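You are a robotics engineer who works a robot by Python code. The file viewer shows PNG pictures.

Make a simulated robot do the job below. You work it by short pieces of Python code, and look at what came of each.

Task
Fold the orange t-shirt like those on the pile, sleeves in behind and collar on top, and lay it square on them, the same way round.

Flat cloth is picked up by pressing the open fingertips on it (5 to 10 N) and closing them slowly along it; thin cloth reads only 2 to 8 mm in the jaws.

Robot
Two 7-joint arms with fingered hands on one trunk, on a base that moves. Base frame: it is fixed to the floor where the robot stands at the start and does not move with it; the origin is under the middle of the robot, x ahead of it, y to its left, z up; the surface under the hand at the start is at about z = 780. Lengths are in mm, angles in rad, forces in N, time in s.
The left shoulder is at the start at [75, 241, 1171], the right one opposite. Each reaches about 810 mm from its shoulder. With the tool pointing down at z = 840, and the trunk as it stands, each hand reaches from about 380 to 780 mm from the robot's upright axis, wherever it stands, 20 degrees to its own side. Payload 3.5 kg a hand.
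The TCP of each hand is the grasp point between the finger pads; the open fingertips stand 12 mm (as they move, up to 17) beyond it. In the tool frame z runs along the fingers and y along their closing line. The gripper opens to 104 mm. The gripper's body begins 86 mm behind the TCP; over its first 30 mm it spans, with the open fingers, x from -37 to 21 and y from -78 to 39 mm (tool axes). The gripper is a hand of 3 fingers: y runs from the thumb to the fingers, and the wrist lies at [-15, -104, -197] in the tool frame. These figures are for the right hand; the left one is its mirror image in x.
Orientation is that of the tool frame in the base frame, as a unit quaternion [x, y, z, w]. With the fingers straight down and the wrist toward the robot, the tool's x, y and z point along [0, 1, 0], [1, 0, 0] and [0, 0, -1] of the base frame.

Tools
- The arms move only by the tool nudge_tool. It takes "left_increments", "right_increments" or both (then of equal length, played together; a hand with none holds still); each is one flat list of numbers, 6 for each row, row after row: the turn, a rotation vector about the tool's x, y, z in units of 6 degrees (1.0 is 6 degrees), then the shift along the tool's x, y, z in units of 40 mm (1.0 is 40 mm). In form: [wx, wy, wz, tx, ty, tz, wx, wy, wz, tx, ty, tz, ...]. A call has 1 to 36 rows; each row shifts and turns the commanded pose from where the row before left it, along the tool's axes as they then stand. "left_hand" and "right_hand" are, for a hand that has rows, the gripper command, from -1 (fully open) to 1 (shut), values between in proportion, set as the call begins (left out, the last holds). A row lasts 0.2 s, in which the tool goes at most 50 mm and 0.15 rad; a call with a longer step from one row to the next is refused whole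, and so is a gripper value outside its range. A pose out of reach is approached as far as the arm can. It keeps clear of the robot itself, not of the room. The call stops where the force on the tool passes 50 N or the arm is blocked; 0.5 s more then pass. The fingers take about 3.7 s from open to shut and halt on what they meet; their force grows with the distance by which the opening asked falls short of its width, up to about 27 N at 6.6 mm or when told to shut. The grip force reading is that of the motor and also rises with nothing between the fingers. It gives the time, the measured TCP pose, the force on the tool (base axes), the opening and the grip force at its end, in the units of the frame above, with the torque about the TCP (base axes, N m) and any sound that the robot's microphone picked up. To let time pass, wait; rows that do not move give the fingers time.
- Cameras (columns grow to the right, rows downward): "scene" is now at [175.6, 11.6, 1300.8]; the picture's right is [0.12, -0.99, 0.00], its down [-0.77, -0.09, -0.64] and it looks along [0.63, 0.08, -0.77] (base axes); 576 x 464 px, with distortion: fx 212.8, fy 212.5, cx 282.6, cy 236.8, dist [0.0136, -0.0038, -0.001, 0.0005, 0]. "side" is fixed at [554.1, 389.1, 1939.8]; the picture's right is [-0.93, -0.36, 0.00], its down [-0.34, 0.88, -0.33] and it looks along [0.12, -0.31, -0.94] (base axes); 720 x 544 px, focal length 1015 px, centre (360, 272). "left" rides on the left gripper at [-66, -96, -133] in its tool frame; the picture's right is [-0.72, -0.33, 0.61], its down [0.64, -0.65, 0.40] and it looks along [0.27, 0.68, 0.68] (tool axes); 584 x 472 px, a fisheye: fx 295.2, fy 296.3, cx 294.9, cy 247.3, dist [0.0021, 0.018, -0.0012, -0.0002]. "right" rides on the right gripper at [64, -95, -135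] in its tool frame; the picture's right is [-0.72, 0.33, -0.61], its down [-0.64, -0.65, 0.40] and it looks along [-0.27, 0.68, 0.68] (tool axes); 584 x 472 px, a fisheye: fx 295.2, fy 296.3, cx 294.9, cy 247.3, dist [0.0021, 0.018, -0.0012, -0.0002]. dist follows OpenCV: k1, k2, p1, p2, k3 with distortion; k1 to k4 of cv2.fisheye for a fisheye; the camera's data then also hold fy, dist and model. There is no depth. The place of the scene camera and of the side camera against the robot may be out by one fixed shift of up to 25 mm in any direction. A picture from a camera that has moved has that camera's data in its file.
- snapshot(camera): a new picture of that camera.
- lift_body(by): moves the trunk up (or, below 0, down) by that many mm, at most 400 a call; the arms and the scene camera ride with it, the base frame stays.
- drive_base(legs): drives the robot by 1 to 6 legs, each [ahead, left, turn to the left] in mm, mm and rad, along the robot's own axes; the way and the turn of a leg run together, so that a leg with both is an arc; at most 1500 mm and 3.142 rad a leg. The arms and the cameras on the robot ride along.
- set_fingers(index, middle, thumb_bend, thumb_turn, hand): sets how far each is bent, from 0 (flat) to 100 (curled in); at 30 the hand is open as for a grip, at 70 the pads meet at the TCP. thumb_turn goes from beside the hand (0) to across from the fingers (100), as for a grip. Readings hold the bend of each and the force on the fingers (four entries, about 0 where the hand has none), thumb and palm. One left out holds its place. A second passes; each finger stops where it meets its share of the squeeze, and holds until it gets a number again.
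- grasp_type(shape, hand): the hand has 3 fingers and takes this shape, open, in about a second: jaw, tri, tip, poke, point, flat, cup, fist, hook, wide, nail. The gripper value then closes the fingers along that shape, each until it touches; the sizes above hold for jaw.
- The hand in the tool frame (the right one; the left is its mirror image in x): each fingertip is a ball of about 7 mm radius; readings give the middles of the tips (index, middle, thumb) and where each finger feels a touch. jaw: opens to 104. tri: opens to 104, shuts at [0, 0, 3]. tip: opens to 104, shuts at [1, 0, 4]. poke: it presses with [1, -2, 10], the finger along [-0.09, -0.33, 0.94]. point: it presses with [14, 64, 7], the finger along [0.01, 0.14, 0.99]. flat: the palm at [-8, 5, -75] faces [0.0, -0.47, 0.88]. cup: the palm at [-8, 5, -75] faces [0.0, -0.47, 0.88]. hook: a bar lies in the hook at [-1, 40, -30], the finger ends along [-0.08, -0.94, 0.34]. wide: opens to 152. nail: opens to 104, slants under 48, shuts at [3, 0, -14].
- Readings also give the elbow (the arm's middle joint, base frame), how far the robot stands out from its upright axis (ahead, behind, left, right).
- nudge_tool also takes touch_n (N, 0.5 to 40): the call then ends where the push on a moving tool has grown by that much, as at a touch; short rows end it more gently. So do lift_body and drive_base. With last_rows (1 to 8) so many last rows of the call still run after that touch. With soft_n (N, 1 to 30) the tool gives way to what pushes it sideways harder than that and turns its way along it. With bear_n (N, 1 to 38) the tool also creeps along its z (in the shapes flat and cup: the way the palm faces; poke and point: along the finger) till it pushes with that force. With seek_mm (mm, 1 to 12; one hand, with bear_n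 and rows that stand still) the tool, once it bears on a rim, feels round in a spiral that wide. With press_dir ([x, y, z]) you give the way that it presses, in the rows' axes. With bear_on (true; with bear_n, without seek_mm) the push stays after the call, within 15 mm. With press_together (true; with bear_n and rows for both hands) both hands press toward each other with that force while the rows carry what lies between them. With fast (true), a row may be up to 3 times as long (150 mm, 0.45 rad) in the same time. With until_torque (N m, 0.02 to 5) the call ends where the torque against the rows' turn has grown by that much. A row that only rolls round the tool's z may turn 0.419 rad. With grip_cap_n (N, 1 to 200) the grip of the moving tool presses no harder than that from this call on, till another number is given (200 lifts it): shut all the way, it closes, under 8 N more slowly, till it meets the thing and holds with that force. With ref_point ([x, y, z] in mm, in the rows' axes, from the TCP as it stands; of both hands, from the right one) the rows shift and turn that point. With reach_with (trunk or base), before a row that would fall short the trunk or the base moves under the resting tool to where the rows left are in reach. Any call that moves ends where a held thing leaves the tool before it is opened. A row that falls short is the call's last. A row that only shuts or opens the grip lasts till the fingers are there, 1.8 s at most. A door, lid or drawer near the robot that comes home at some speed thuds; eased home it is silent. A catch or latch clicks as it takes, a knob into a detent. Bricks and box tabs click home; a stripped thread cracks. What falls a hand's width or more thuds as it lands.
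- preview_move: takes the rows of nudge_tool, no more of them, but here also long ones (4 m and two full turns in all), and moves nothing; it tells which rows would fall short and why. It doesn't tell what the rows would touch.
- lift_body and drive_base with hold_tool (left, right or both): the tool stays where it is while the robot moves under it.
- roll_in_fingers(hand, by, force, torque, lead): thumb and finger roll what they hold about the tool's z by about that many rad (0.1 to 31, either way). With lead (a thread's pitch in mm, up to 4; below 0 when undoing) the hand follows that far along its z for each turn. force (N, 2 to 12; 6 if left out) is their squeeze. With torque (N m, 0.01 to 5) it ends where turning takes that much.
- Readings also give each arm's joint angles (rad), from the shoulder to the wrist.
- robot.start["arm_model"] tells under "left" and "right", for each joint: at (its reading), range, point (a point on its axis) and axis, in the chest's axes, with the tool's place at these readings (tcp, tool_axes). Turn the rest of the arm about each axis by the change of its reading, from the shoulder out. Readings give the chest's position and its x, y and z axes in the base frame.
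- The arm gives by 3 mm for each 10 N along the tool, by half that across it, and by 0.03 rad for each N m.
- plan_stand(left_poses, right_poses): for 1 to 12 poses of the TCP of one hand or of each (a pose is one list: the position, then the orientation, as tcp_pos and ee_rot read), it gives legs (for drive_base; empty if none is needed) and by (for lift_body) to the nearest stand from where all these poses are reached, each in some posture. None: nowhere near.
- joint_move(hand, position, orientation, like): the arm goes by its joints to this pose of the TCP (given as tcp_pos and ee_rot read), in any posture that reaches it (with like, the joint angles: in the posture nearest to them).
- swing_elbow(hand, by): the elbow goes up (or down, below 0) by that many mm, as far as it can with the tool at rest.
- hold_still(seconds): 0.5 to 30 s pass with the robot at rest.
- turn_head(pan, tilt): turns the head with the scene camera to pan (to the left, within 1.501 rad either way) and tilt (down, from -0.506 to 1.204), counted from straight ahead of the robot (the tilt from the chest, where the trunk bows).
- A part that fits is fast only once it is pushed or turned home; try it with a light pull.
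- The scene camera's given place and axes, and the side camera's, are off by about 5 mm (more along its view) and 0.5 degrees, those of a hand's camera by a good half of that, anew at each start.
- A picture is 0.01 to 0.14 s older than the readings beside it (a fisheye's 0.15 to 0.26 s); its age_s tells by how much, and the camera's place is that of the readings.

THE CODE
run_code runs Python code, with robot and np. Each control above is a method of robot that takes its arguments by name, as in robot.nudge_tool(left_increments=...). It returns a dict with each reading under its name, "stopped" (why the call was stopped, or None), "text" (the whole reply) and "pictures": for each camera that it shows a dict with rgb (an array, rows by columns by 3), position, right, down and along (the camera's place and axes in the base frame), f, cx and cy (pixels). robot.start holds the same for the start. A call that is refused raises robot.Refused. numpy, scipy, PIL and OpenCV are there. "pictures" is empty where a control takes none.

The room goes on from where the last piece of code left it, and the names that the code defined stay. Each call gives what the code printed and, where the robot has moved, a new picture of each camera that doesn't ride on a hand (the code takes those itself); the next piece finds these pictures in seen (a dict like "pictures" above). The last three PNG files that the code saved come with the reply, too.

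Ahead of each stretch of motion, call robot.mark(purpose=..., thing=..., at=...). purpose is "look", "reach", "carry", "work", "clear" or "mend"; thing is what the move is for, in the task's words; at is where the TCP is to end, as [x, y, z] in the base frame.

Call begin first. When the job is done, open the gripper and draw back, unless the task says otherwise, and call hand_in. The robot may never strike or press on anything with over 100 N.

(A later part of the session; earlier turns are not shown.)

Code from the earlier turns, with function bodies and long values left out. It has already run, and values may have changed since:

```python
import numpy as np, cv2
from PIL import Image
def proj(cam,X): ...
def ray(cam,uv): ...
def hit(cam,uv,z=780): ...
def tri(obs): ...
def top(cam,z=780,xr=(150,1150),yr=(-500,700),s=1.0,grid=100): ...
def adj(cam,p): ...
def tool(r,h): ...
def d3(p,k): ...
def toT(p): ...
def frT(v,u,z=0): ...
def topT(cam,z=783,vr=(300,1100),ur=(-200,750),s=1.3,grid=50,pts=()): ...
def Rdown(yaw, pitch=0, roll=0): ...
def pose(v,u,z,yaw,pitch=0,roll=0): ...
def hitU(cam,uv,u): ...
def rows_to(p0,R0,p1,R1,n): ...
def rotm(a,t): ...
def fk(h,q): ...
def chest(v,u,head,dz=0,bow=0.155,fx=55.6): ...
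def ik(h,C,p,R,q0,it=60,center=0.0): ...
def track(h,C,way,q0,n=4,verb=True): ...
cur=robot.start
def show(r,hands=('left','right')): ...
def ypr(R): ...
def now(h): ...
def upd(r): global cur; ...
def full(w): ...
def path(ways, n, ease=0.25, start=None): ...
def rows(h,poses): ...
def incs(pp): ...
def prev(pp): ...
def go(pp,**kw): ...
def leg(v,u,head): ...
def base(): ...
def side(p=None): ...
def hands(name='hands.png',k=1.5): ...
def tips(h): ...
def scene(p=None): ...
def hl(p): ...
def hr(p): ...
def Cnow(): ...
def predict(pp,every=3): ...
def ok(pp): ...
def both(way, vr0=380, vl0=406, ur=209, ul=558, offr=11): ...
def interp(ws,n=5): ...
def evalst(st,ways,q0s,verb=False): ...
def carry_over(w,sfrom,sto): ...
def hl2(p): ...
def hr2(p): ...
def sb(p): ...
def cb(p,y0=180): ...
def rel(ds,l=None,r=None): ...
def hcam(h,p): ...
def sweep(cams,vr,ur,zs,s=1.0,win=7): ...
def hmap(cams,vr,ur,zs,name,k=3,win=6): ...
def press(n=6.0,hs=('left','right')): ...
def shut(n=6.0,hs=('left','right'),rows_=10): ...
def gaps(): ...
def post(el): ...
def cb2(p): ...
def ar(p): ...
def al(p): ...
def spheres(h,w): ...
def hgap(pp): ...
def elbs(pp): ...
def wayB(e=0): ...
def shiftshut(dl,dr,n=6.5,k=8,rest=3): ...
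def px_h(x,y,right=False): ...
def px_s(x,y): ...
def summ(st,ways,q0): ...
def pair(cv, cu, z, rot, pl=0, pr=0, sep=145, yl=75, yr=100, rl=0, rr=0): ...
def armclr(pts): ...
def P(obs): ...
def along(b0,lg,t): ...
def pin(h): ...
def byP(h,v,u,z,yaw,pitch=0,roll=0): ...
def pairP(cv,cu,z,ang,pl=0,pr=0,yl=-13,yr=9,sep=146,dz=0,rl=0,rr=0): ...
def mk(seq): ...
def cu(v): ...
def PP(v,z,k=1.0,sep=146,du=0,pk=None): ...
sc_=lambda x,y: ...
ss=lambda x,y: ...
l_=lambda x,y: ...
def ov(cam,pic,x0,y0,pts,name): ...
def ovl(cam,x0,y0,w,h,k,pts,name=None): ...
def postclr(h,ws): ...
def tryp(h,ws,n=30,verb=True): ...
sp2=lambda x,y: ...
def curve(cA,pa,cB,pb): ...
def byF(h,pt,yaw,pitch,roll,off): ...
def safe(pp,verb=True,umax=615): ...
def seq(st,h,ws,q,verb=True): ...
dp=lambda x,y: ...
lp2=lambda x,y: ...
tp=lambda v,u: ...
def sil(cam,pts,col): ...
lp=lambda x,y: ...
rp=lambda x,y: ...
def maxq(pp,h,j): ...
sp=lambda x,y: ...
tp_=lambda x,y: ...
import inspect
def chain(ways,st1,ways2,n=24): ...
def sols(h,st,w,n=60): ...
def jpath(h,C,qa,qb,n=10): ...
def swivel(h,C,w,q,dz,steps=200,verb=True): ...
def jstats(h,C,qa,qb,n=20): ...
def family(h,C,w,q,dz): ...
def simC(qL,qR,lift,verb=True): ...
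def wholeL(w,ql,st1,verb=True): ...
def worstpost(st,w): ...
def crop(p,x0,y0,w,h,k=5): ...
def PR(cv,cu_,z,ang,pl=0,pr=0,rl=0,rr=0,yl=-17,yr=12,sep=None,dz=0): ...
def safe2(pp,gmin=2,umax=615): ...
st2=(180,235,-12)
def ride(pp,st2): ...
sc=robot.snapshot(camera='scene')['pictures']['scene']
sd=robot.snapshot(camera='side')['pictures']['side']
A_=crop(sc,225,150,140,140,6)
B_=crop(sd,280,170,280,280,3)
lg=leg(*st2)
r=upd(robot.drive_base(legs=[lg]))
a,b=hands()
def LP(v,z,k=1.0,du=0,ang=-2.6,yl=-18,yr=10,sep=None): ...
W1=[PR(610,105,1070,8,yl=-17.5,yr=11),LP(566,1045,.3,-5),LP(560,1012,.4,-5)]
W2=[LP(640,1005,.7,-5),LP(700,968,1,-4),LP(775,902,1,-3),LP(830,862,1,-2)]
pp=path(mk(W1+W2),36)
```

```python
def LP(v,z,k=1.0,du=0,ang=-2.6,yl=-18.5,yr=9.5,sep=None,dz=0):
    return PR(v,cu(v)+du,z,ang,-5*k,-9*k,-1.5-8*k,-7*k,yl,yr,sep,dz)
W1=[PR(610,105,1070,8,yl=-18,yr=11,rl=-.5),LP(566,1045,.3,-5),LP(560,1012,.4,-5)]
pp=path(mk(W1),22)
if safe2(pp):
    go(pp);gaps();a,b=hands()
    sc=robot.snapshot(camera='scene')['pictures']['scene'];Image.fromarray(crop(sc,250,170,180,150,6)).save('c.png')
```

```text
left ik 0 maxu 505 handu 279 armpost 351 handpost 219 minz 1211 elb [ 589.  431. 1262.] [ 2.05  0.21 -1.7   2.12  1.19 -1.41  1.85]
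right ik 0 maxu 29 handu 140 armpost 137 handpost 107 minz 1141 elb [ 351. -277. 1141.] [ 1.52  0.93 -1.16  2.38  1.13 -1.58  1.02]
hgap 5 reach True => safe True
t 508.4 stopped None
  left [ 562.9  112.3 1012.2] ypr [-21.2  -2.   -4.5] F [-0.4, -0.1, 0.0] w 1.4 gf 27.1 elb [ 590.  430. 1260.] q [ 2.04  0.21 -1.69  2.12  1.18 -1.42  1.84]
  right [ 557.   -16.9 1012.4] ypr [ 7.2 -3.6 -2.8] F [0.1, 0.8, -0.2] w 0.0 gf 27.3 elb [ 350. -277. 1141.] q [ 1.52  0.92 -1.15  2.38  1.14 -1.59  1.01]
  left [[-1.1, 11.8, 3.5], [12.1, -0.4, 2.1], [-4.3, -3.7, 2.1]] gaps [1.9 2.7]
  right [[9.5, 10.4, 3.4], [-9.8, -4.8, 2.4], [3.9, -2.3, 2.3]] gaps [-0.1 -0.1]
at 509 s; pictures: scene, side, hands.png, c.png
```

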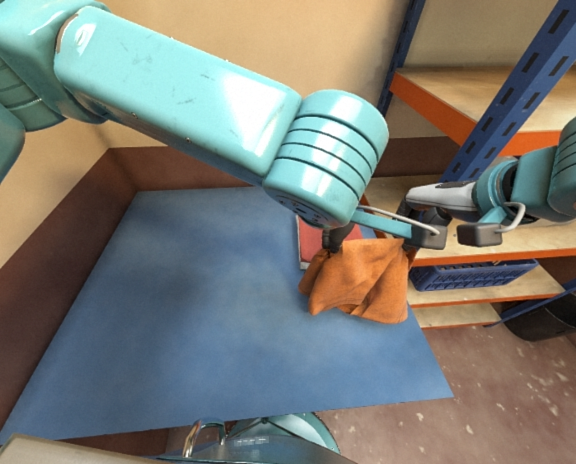

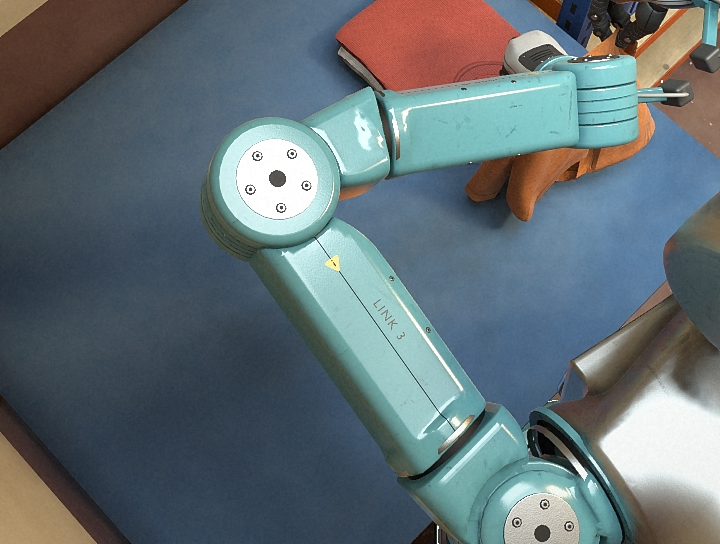

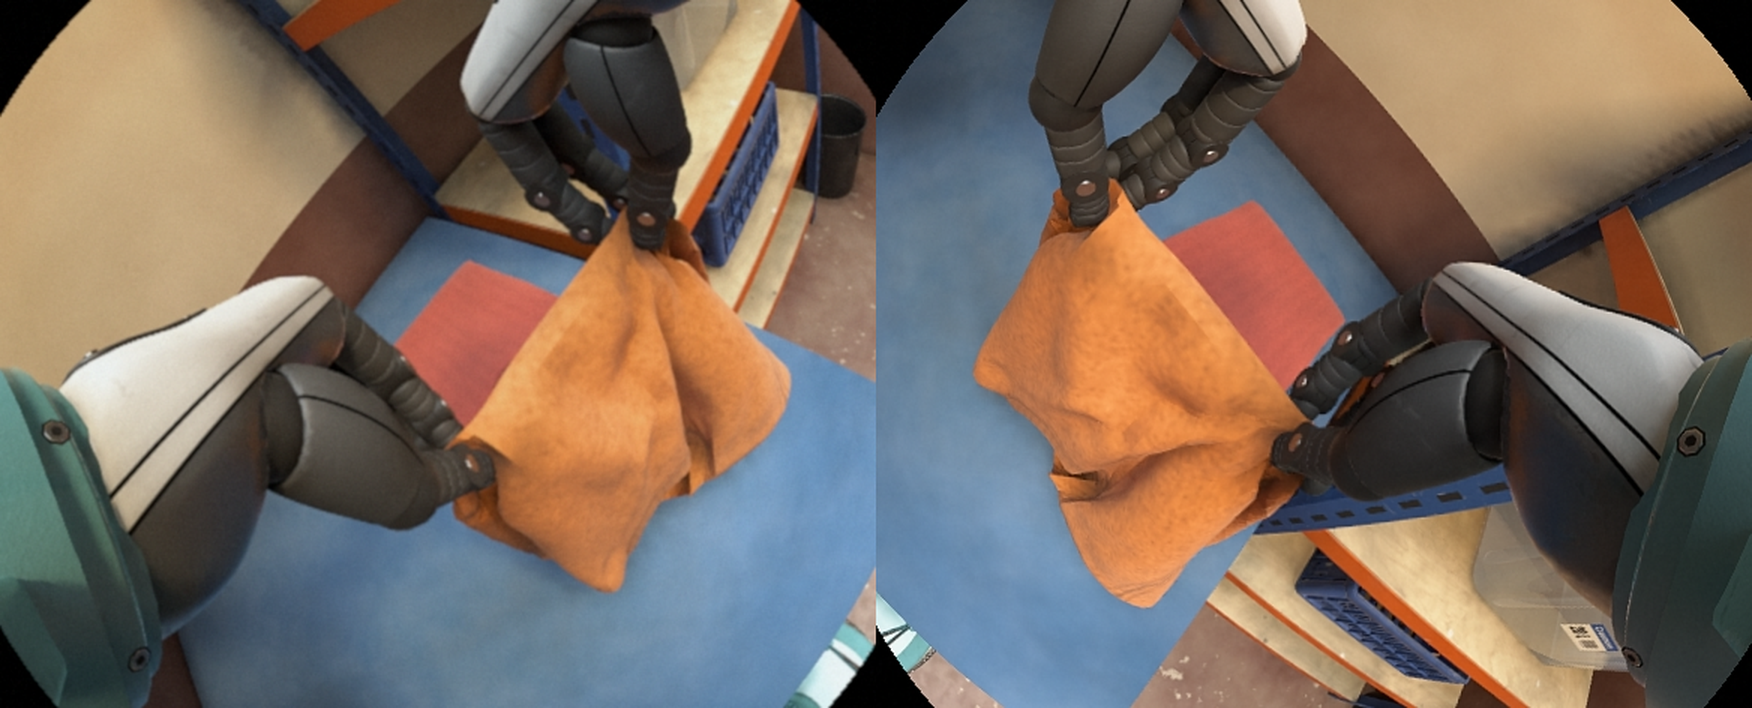

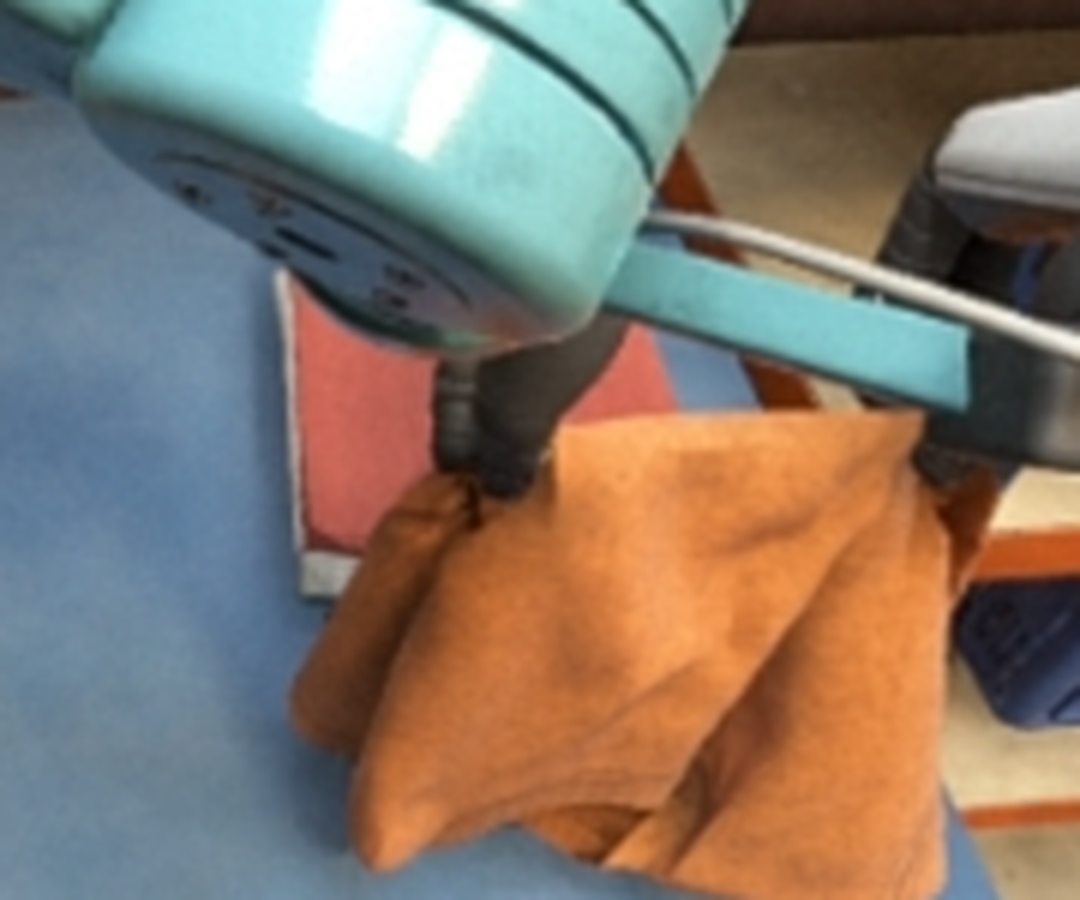

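```python
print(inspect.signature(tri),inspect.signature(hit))
cl,cr_=hcam('left',a),hcam('right',b)
def T2(pl,pr,k=1.5):
    res=tri([(cl,np.array(pl)/k),(cr_,(np.array(pr)-[876,0])/k)])
    p=res[0] if isinstance(res,tuple) else res
    return toT(p).round(0)
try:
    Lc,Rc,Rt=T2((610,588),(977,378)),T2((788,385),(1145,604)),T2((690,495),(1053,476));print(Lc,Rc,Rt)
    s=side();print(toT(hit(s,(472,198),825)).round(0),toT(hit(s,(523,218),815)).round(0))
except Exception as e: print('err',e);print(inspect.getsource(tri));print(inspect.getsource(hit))
```

```text
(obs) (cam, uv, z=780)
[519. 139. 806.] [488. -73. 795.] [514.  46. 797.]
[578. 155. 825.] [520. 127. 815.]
at 509 s; pictures: none, as the robot has not moved
```

```python
W2=[LP(580,1010,.5,-10,-1.5),LP(640,1005,.7,-12,-0.5),LP(700,968,1,-9,0),LP(775,902,1,-5,-0.5),LP(826,864,1,-2,-1)]
pp=path(mk(W2),30)
if safe2(pp):
    go(pp);gaps();a,b=hands()
    sc=robot.snapshot(camera='scene')['pictures']['scene'];Image.fromarray(crop(sc,250,170,180,150,6)).save('c.png')
```

```text
left ik 0 maxu 451 handu 227 armpost 310 handpost 203 minz 1064 elb [ 595.  394. 1130.] [ 1.61  0.1  -1.78  0.91  1.29 -0.82  0.91]
right ik 0 maxu -28 handu 69 armpost 68 handpost 55 minz 1076 elb [ 483. -101. 1098.] [ 1.46  0.18 -1.32  0.77  1.02 -1.07  0.23]
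hgap 3 reach True => safe True
t 515.1 stopped None
  left [825.9 103.9 864.4] ypr [-19.3  -5.   -9.6] F [-1.9, 0.4, 3.5] w 1.4 gf 27.0 elb [ 595.  395. 1128.] q [ 1.6   0.1  -1.76  0.91  1.27 -0.83  0.91]
  right [824.1 -27.9 863.9] ypr [ 8.2 -8.8 -7. ] F [-0.6, 1.0, 1.1] w 0.0 gf 27.0 elb [ 482. -102. 1097.] q [ 1.45  0.18 -1.31  0.78  1.01 -1.07  0.23]
  left [[-1.1, 11.8, 3.5], [12.1, -0.4, 2.1], [-4.3, -3.7, 2.1]] gaps [1.9 2.7]
  right [[9.5, 10.4, 3.4], [-9.8, -4.8, 2.4], [4.3, -0.7, 1.9]] gaps [-1.7  0.7]
at 515 s; pictures: scene, side, hands.png, c.png
```

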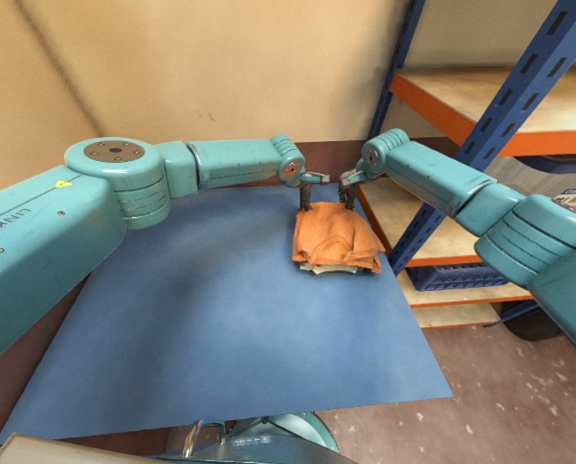

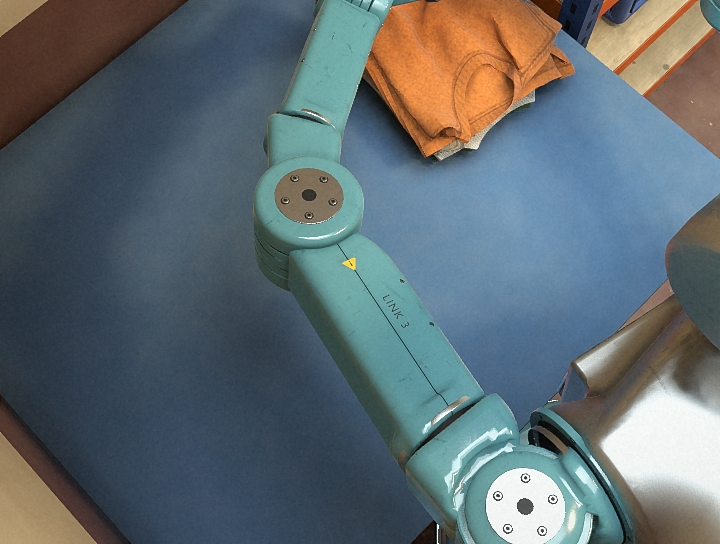

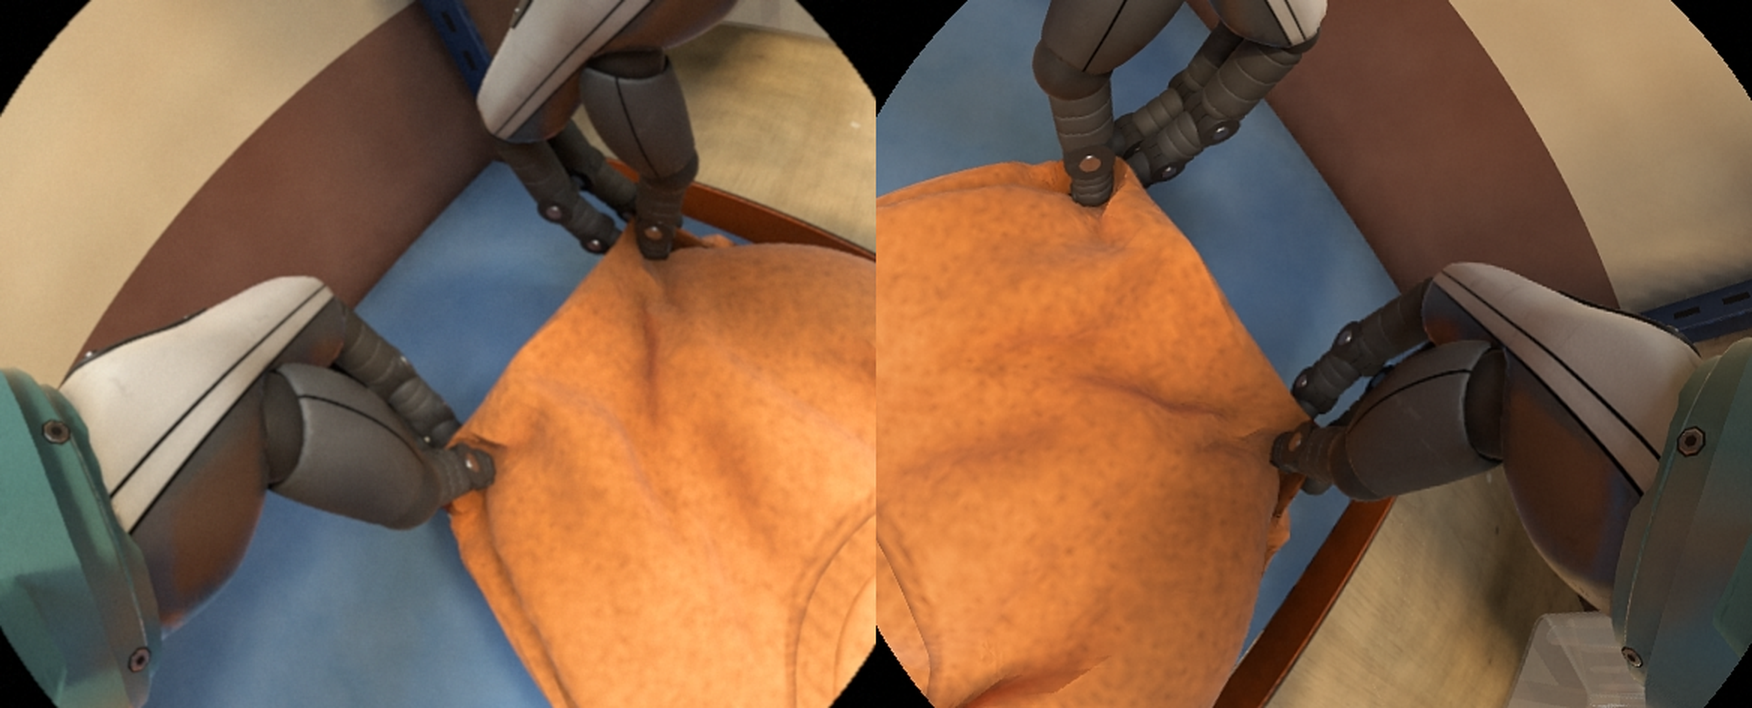

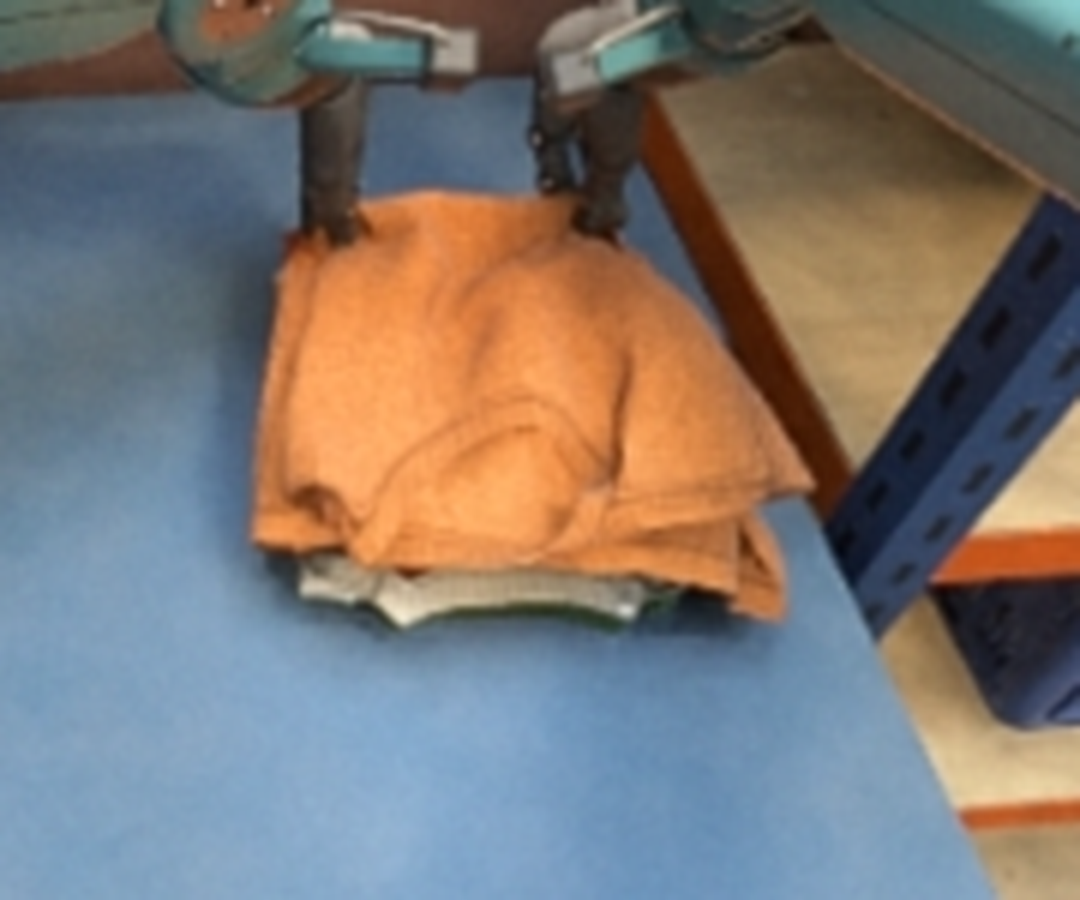

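```python
s=side();scn=scene()
pile=[(627,2),(632,100),(848,125),(838,-47),(650,137),(645,-42)]
Image.fromarray(np.hstack([topT(s,848,(580,880),(-140,190),2.6,grid=20,pts=pile),topT(scn,848,(580,880),(-140,190),2.6,grid=20,pts=pile)])).save('m.png')
Image.fromarray(crop(s,340,0,260,180,6)).save('c.png')
```

```text
at 515 s; pictures: m.png, c.png
```

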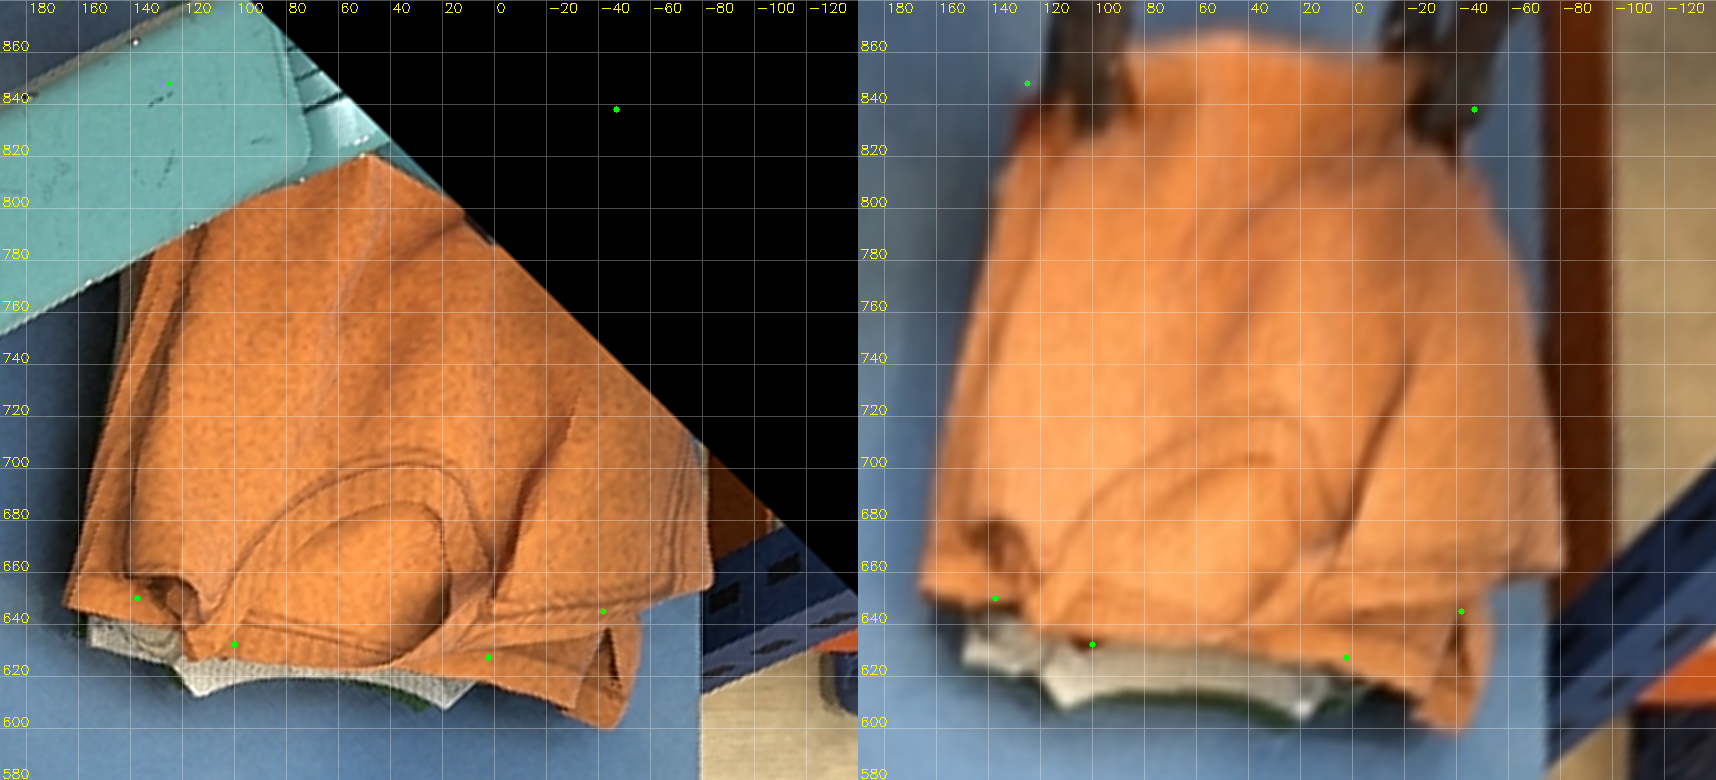

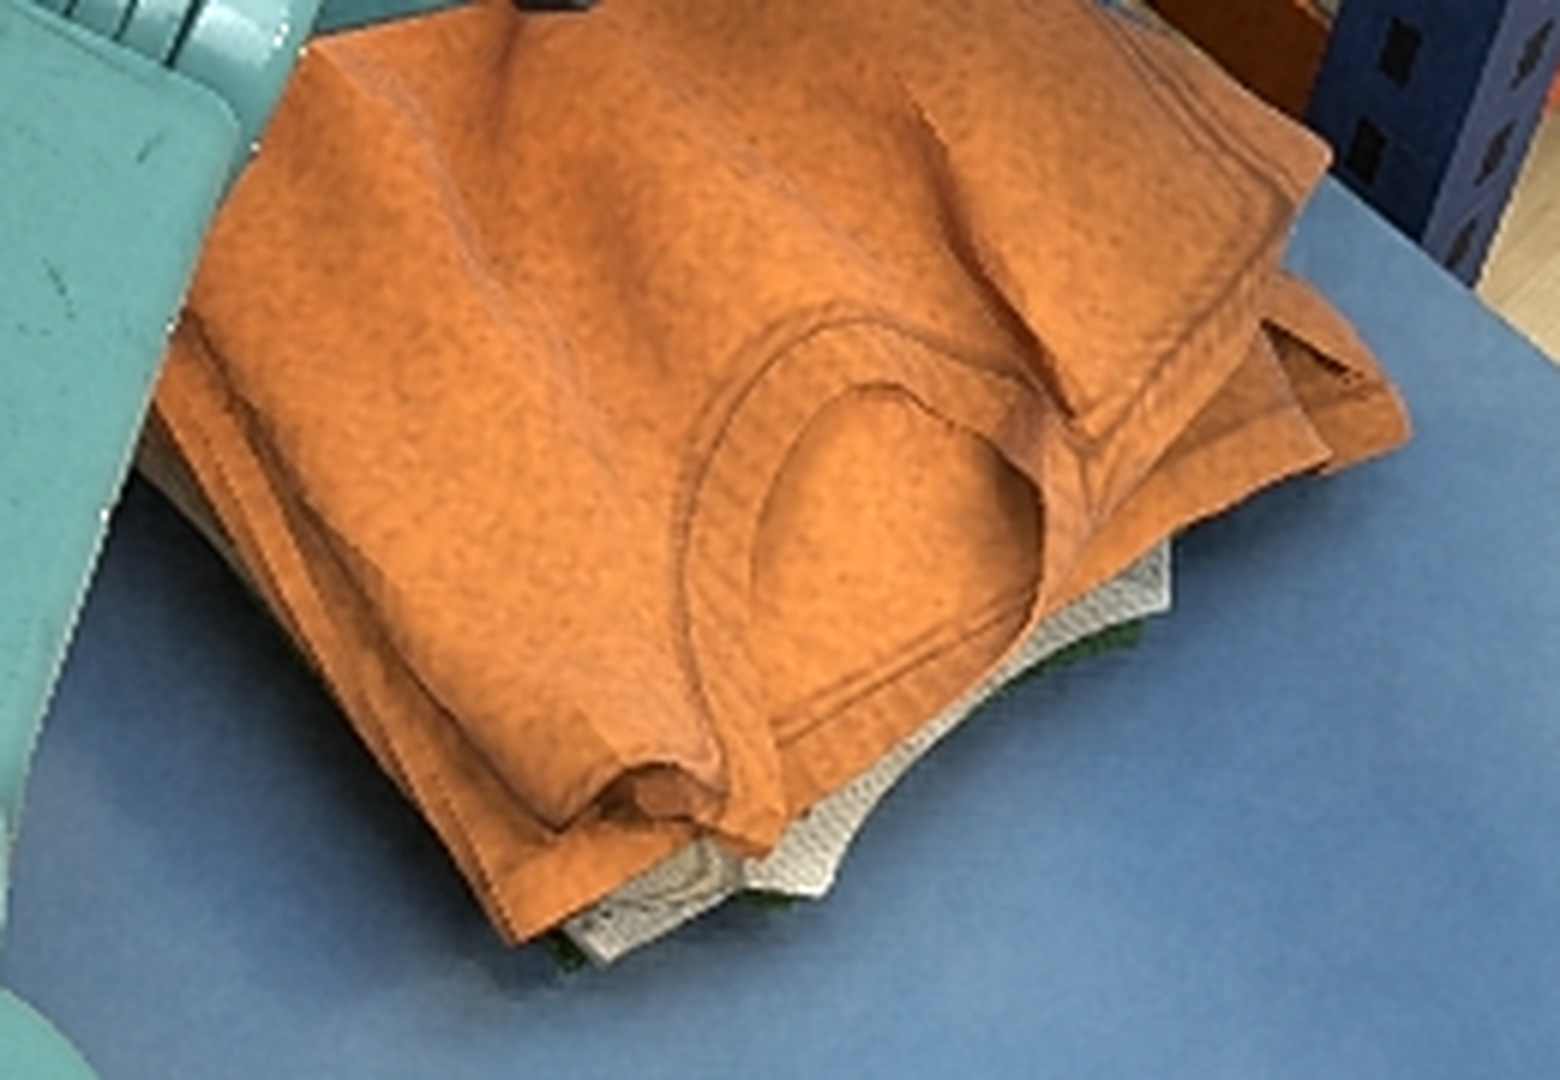

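```python
s0=side(robot.start['pictures']['side'])
Image.fromarray(topT(s0,786,(300,1050),(-150,720),1.5)).save('m.png')
print({k:v for k,v in cur.items() if 'stands' in k or 'out' in k or 'chest' in k})
```

```text
{'stands out': [740.0, 240.0, 310.0, 340.0], 'chest position': [303.9, 106.9, 1174.5], 'chest axes': [[0.7913, -0.5919, -0.1536], [0.599, 0.8008, 0.0001], [0.1229, -0.092, 0.9881]], "left joints allow a turn about the tool's z of": [0.698, -0.698], "right joints allow a turn about the tool's z of": [0.873, -0.349], 'right hand out of reach, approached as far as the arm can': "row 1 (row 1: the arm would meet the robot's body; short by 8.0 mm and 0.017 rad)"}
at 515 s; pictures: m.png
```

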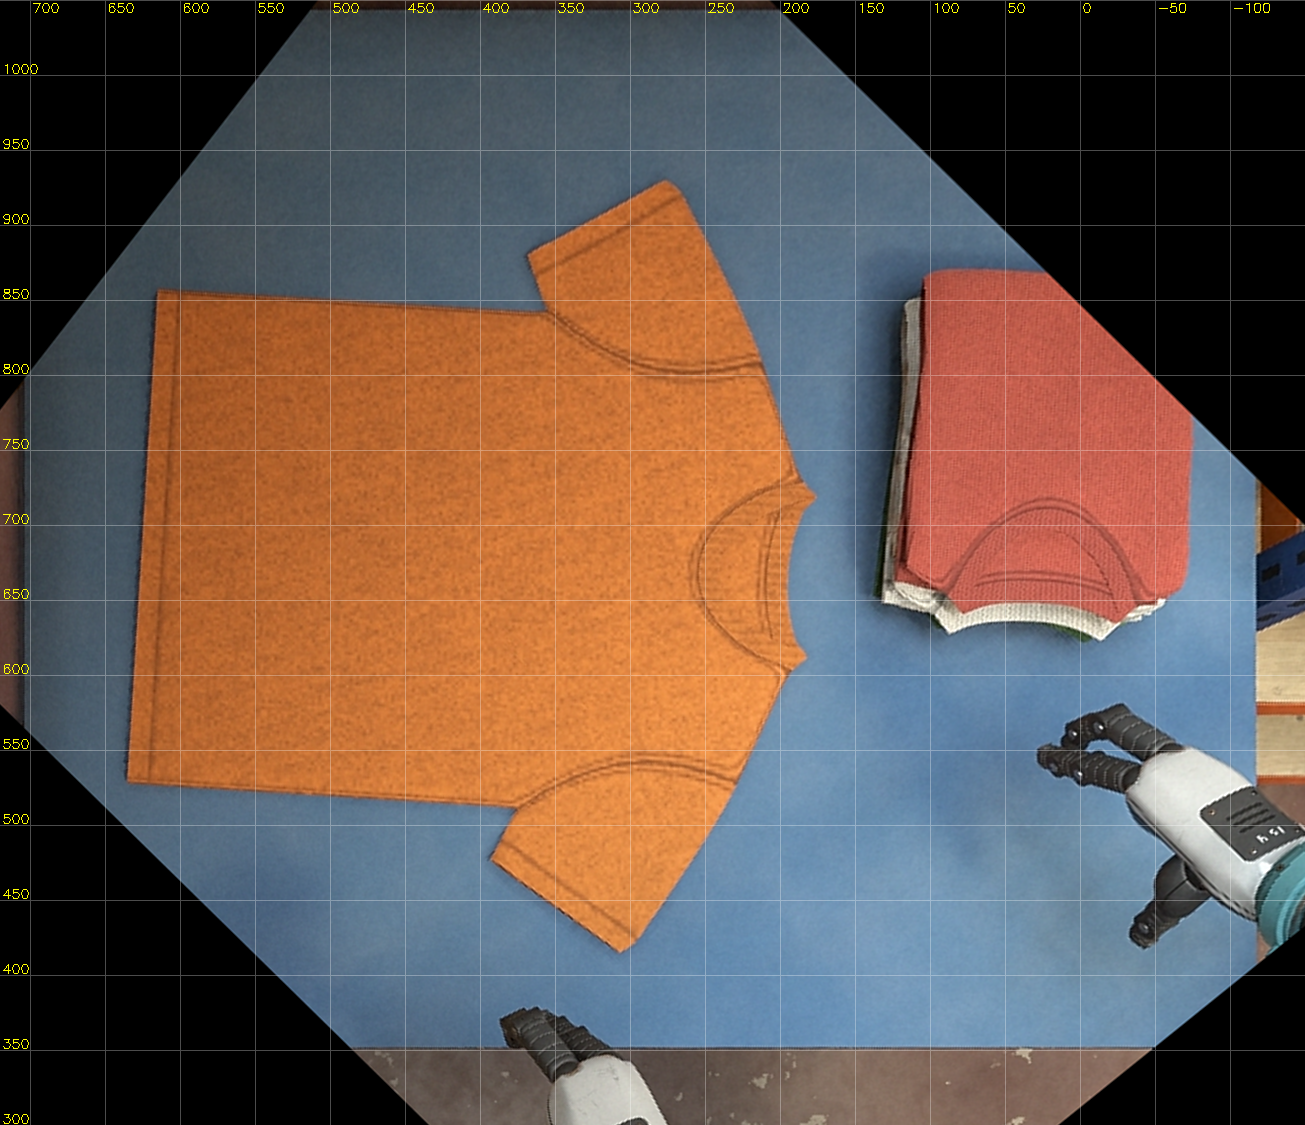

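```python
import linecache,re
ks=sorted([k for k in linecache.cache if re.fullmatch(r'code\d+',k)],key=lambda k:int(k[4:]))
print(len(ks),ks[:3],ks[-3:])
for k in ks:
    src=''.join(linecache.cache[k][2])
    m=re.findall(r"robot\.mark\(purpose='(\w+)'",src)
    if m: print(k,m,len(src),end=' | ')
```

```text
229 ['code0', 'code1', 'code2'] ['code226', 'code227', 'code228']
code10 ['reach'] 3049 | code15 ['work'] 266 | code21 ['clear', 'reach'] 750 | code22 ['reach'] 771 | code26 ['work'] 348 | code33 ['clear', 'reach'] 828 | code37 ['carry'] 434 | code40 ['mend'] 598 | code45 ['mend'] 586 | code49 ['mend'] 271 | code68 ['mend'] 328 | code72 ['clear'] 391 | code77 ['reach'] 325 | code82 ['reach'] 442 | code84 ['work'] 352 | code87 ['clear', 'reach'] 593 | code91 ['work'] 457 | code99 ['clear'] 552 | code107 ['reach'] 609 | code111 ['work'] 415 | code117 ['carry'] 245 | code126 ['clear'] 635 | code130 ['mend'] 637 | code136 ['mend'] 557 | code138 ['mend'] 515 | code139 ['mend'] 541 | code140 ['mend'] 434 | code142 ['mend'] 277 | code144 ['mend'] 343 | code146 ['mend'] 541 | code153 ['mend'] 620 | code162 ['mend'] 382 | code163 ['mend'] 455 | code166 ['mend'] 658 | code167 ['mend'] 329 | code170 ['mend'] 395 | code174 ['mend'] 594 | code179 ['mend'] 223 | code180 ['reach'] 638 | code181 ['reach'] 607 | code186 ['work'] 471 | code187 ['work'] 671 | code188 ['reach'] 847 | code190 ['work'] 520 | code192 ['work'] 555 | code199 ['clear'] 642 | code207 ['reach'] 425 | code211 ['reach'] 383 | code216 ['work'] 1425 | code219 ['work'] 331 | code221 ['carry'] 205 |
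at 515 s; pictures: none, as the robot has not moved
```

```python
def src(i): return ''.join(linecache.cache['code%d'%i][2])
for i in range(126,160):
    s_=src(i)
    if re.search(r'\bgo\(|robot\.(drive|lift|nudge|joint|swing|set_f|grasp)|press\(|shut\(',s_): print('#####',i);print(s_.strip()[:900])
```

```text
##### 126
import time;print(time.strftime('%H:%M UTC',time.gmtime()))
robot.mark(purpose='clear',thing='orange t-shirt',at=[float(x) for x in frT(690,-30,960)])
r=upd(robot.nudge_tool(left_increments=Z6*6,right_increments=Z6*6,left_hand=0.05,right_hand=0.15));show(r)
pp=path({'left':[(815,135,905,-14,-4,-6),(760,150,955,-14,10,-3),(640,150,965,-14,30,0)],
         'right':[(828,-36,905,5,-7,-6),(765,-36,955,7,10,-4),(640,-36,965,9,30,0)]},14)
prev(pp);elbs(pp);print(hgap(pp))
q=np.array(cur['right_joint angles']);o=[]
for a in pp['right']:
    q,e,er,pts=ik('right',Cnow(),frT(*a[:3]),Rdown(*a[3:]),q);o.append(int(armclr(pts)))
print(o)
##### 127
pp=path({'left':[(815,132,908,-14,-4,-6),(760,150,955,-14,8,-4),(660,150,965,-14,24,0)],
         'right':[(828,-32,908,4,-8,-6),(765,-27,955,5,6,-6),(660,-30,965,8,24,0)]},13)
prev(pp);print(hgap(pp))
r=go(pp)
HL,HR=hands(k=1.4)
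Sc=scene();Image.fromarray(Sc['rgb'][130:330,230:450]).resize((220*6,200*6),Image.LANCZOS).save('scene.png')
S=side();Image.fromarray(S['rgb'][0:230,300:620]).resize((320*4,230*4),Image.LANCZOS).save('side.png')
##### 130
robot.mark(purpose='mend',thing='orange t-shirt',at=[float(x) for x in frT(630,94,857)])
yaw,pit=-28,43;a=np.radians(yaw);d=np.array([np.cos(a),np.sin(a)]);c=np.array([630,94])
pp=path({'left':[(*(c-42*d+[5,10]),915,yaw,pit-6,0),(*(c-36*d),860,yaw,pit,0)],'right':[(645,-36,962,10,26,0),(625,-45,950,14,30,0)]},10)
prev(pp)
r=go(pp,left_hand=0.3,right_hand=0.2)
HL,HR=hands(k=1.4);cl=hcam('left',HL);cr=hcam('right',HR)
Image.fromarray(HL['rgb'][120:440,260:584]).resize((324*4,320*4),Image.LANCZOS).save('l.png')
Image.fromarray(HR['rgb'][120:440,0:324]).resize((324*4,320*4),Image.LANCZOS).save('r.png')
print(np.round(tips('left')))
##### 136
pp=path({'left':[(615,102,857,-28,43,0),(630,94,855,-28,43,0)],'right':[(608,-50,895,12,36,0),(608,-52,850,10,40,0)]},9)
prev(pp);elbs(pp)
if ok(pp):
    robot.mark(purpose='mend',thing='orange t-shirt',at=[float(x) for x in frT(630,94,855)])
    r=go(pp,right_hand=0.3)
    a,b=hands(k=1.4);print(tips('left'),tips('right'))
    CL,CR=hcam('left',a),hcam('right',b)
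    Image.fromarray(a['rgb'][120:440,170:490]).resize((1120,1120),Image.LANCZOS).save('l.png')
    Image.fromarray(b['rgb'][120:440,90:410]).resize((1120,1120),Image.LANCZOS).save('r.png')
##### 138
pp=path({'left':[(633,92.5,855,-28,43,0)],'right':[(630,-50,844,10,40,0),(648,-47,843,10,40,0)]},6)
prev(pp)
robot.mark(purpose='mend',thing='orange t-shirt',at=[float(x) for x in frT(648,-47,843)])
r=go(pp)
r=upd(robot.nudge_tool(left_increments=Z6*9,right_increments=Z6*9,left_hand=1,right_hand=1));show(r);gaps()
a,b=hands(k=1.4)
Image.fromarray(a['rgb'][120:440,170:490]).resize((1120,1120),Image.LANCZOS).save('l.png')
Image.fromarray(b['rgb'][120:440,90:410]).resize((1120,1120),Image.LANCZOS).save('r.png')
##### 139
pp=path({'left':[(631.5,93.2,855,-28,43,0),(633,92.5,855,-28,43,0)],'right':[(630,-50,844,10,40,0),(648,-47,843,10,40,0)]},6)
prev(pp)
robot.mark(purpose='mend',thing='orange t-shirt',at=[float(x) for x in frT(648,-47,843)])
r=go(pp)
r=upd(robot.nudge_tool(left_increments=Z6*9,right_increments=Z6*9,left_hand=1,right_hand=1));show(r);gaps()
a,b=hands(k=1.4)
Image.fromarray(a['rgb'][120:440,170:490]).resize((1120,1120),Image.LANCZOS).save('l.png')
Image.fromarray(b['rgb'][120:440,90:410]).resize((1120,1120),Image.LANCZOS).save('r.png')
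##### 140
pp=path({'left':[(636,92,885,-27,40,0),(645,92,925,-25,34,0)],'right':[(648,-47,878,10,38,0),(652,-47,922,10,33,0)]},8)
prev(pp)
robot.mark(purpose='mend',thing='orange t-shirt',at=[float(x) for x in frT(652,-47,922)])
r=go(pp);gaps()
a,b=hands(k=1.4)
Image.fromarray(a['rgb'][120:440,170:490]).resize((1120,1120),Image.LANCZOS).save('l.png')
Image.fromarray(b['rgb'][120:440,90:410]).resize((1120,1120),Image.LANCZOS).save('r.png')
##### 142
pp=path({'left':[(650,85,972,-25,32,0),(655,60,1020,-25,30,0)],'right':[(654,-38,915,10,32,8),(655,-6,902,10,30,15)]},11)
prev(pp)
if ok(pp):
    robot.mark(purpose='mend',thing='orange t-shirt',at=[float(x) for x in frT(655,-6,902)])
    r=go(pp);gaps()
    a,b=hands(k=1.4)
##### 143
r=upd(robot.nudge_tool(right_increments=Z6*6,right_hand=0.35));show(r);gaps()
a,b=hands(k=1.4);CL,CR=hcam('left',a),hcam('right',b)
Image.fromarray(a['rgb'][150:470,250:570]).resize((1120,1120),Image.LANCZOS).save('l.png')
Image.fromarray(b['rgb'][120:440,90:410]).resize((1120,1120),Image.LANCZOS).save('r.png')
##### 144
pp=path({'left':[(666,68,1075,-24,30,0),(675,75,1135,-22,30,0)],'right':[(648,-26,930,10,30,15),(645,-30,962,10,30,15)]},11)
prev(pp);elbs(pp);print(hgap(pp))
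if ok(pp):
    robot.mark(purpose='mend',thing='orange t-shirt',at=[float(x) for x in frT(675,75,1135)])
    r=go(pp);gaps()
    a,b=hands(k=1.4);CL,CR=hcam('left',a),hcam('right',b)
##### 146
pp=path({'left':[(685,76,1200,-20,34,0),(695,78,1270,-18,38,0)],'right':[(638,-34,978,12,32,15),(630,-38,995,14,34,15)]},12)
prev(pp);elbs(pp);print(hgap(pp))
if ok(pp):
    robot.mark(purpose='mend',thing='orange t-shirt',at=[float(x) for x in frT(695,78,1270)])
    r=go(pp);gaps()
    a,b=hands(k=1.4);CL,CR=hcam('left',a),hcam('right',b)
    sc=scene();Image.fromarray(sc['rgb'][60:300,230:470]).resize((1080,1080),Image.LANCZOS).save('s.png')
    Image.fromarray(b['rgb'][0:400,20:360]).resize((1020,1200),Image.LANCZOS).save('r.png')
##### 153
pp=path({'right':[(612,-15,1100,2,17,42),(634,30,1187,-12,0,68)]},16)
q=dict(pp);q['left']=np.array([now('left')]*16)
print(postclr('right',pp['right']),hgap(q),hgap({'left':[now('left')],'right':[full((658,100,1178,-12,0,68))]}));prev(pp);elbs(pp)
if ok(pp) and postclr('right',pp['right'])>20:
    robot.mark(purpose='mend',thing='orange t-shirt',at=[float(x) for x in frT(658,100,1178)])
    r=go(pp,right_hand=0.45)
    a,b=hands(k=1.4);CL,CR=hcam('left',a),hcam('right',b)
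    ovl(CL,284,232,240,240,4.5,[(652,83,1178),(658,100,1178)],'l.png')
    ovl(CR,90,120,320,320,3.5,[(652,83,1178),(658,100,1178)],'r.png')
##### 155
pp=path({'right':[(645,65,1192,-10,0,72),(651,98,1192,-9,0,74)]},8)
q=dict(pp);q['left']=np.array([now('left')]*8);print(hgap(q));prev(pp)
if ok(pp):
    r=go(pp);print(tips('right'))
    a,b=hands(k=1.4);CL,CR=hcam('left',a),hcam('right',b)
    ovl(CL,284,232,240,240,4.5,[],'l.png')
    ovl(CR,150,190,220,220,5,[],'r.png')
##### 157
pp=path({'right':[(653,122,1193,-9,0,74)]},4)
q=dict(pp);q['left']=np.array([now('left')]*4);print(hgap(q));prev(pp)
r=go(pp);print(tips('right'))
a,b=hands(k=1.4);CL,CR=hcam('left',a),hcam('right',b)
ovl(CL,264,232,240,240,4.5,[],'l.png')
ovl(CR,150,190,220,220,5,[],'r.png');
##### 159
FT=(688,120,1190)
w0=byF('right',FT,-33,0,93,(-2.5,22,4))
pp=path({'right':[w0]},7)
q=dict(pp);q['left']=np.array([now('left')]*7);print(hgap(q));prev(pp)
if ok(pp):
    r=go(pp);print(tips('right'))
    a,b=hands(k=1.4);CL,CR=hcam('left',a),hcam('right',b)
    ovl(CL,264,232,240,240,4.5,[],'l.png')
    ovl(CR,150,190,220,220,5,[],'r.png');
at 515 s; pictures: none, as the robot has not moved
```

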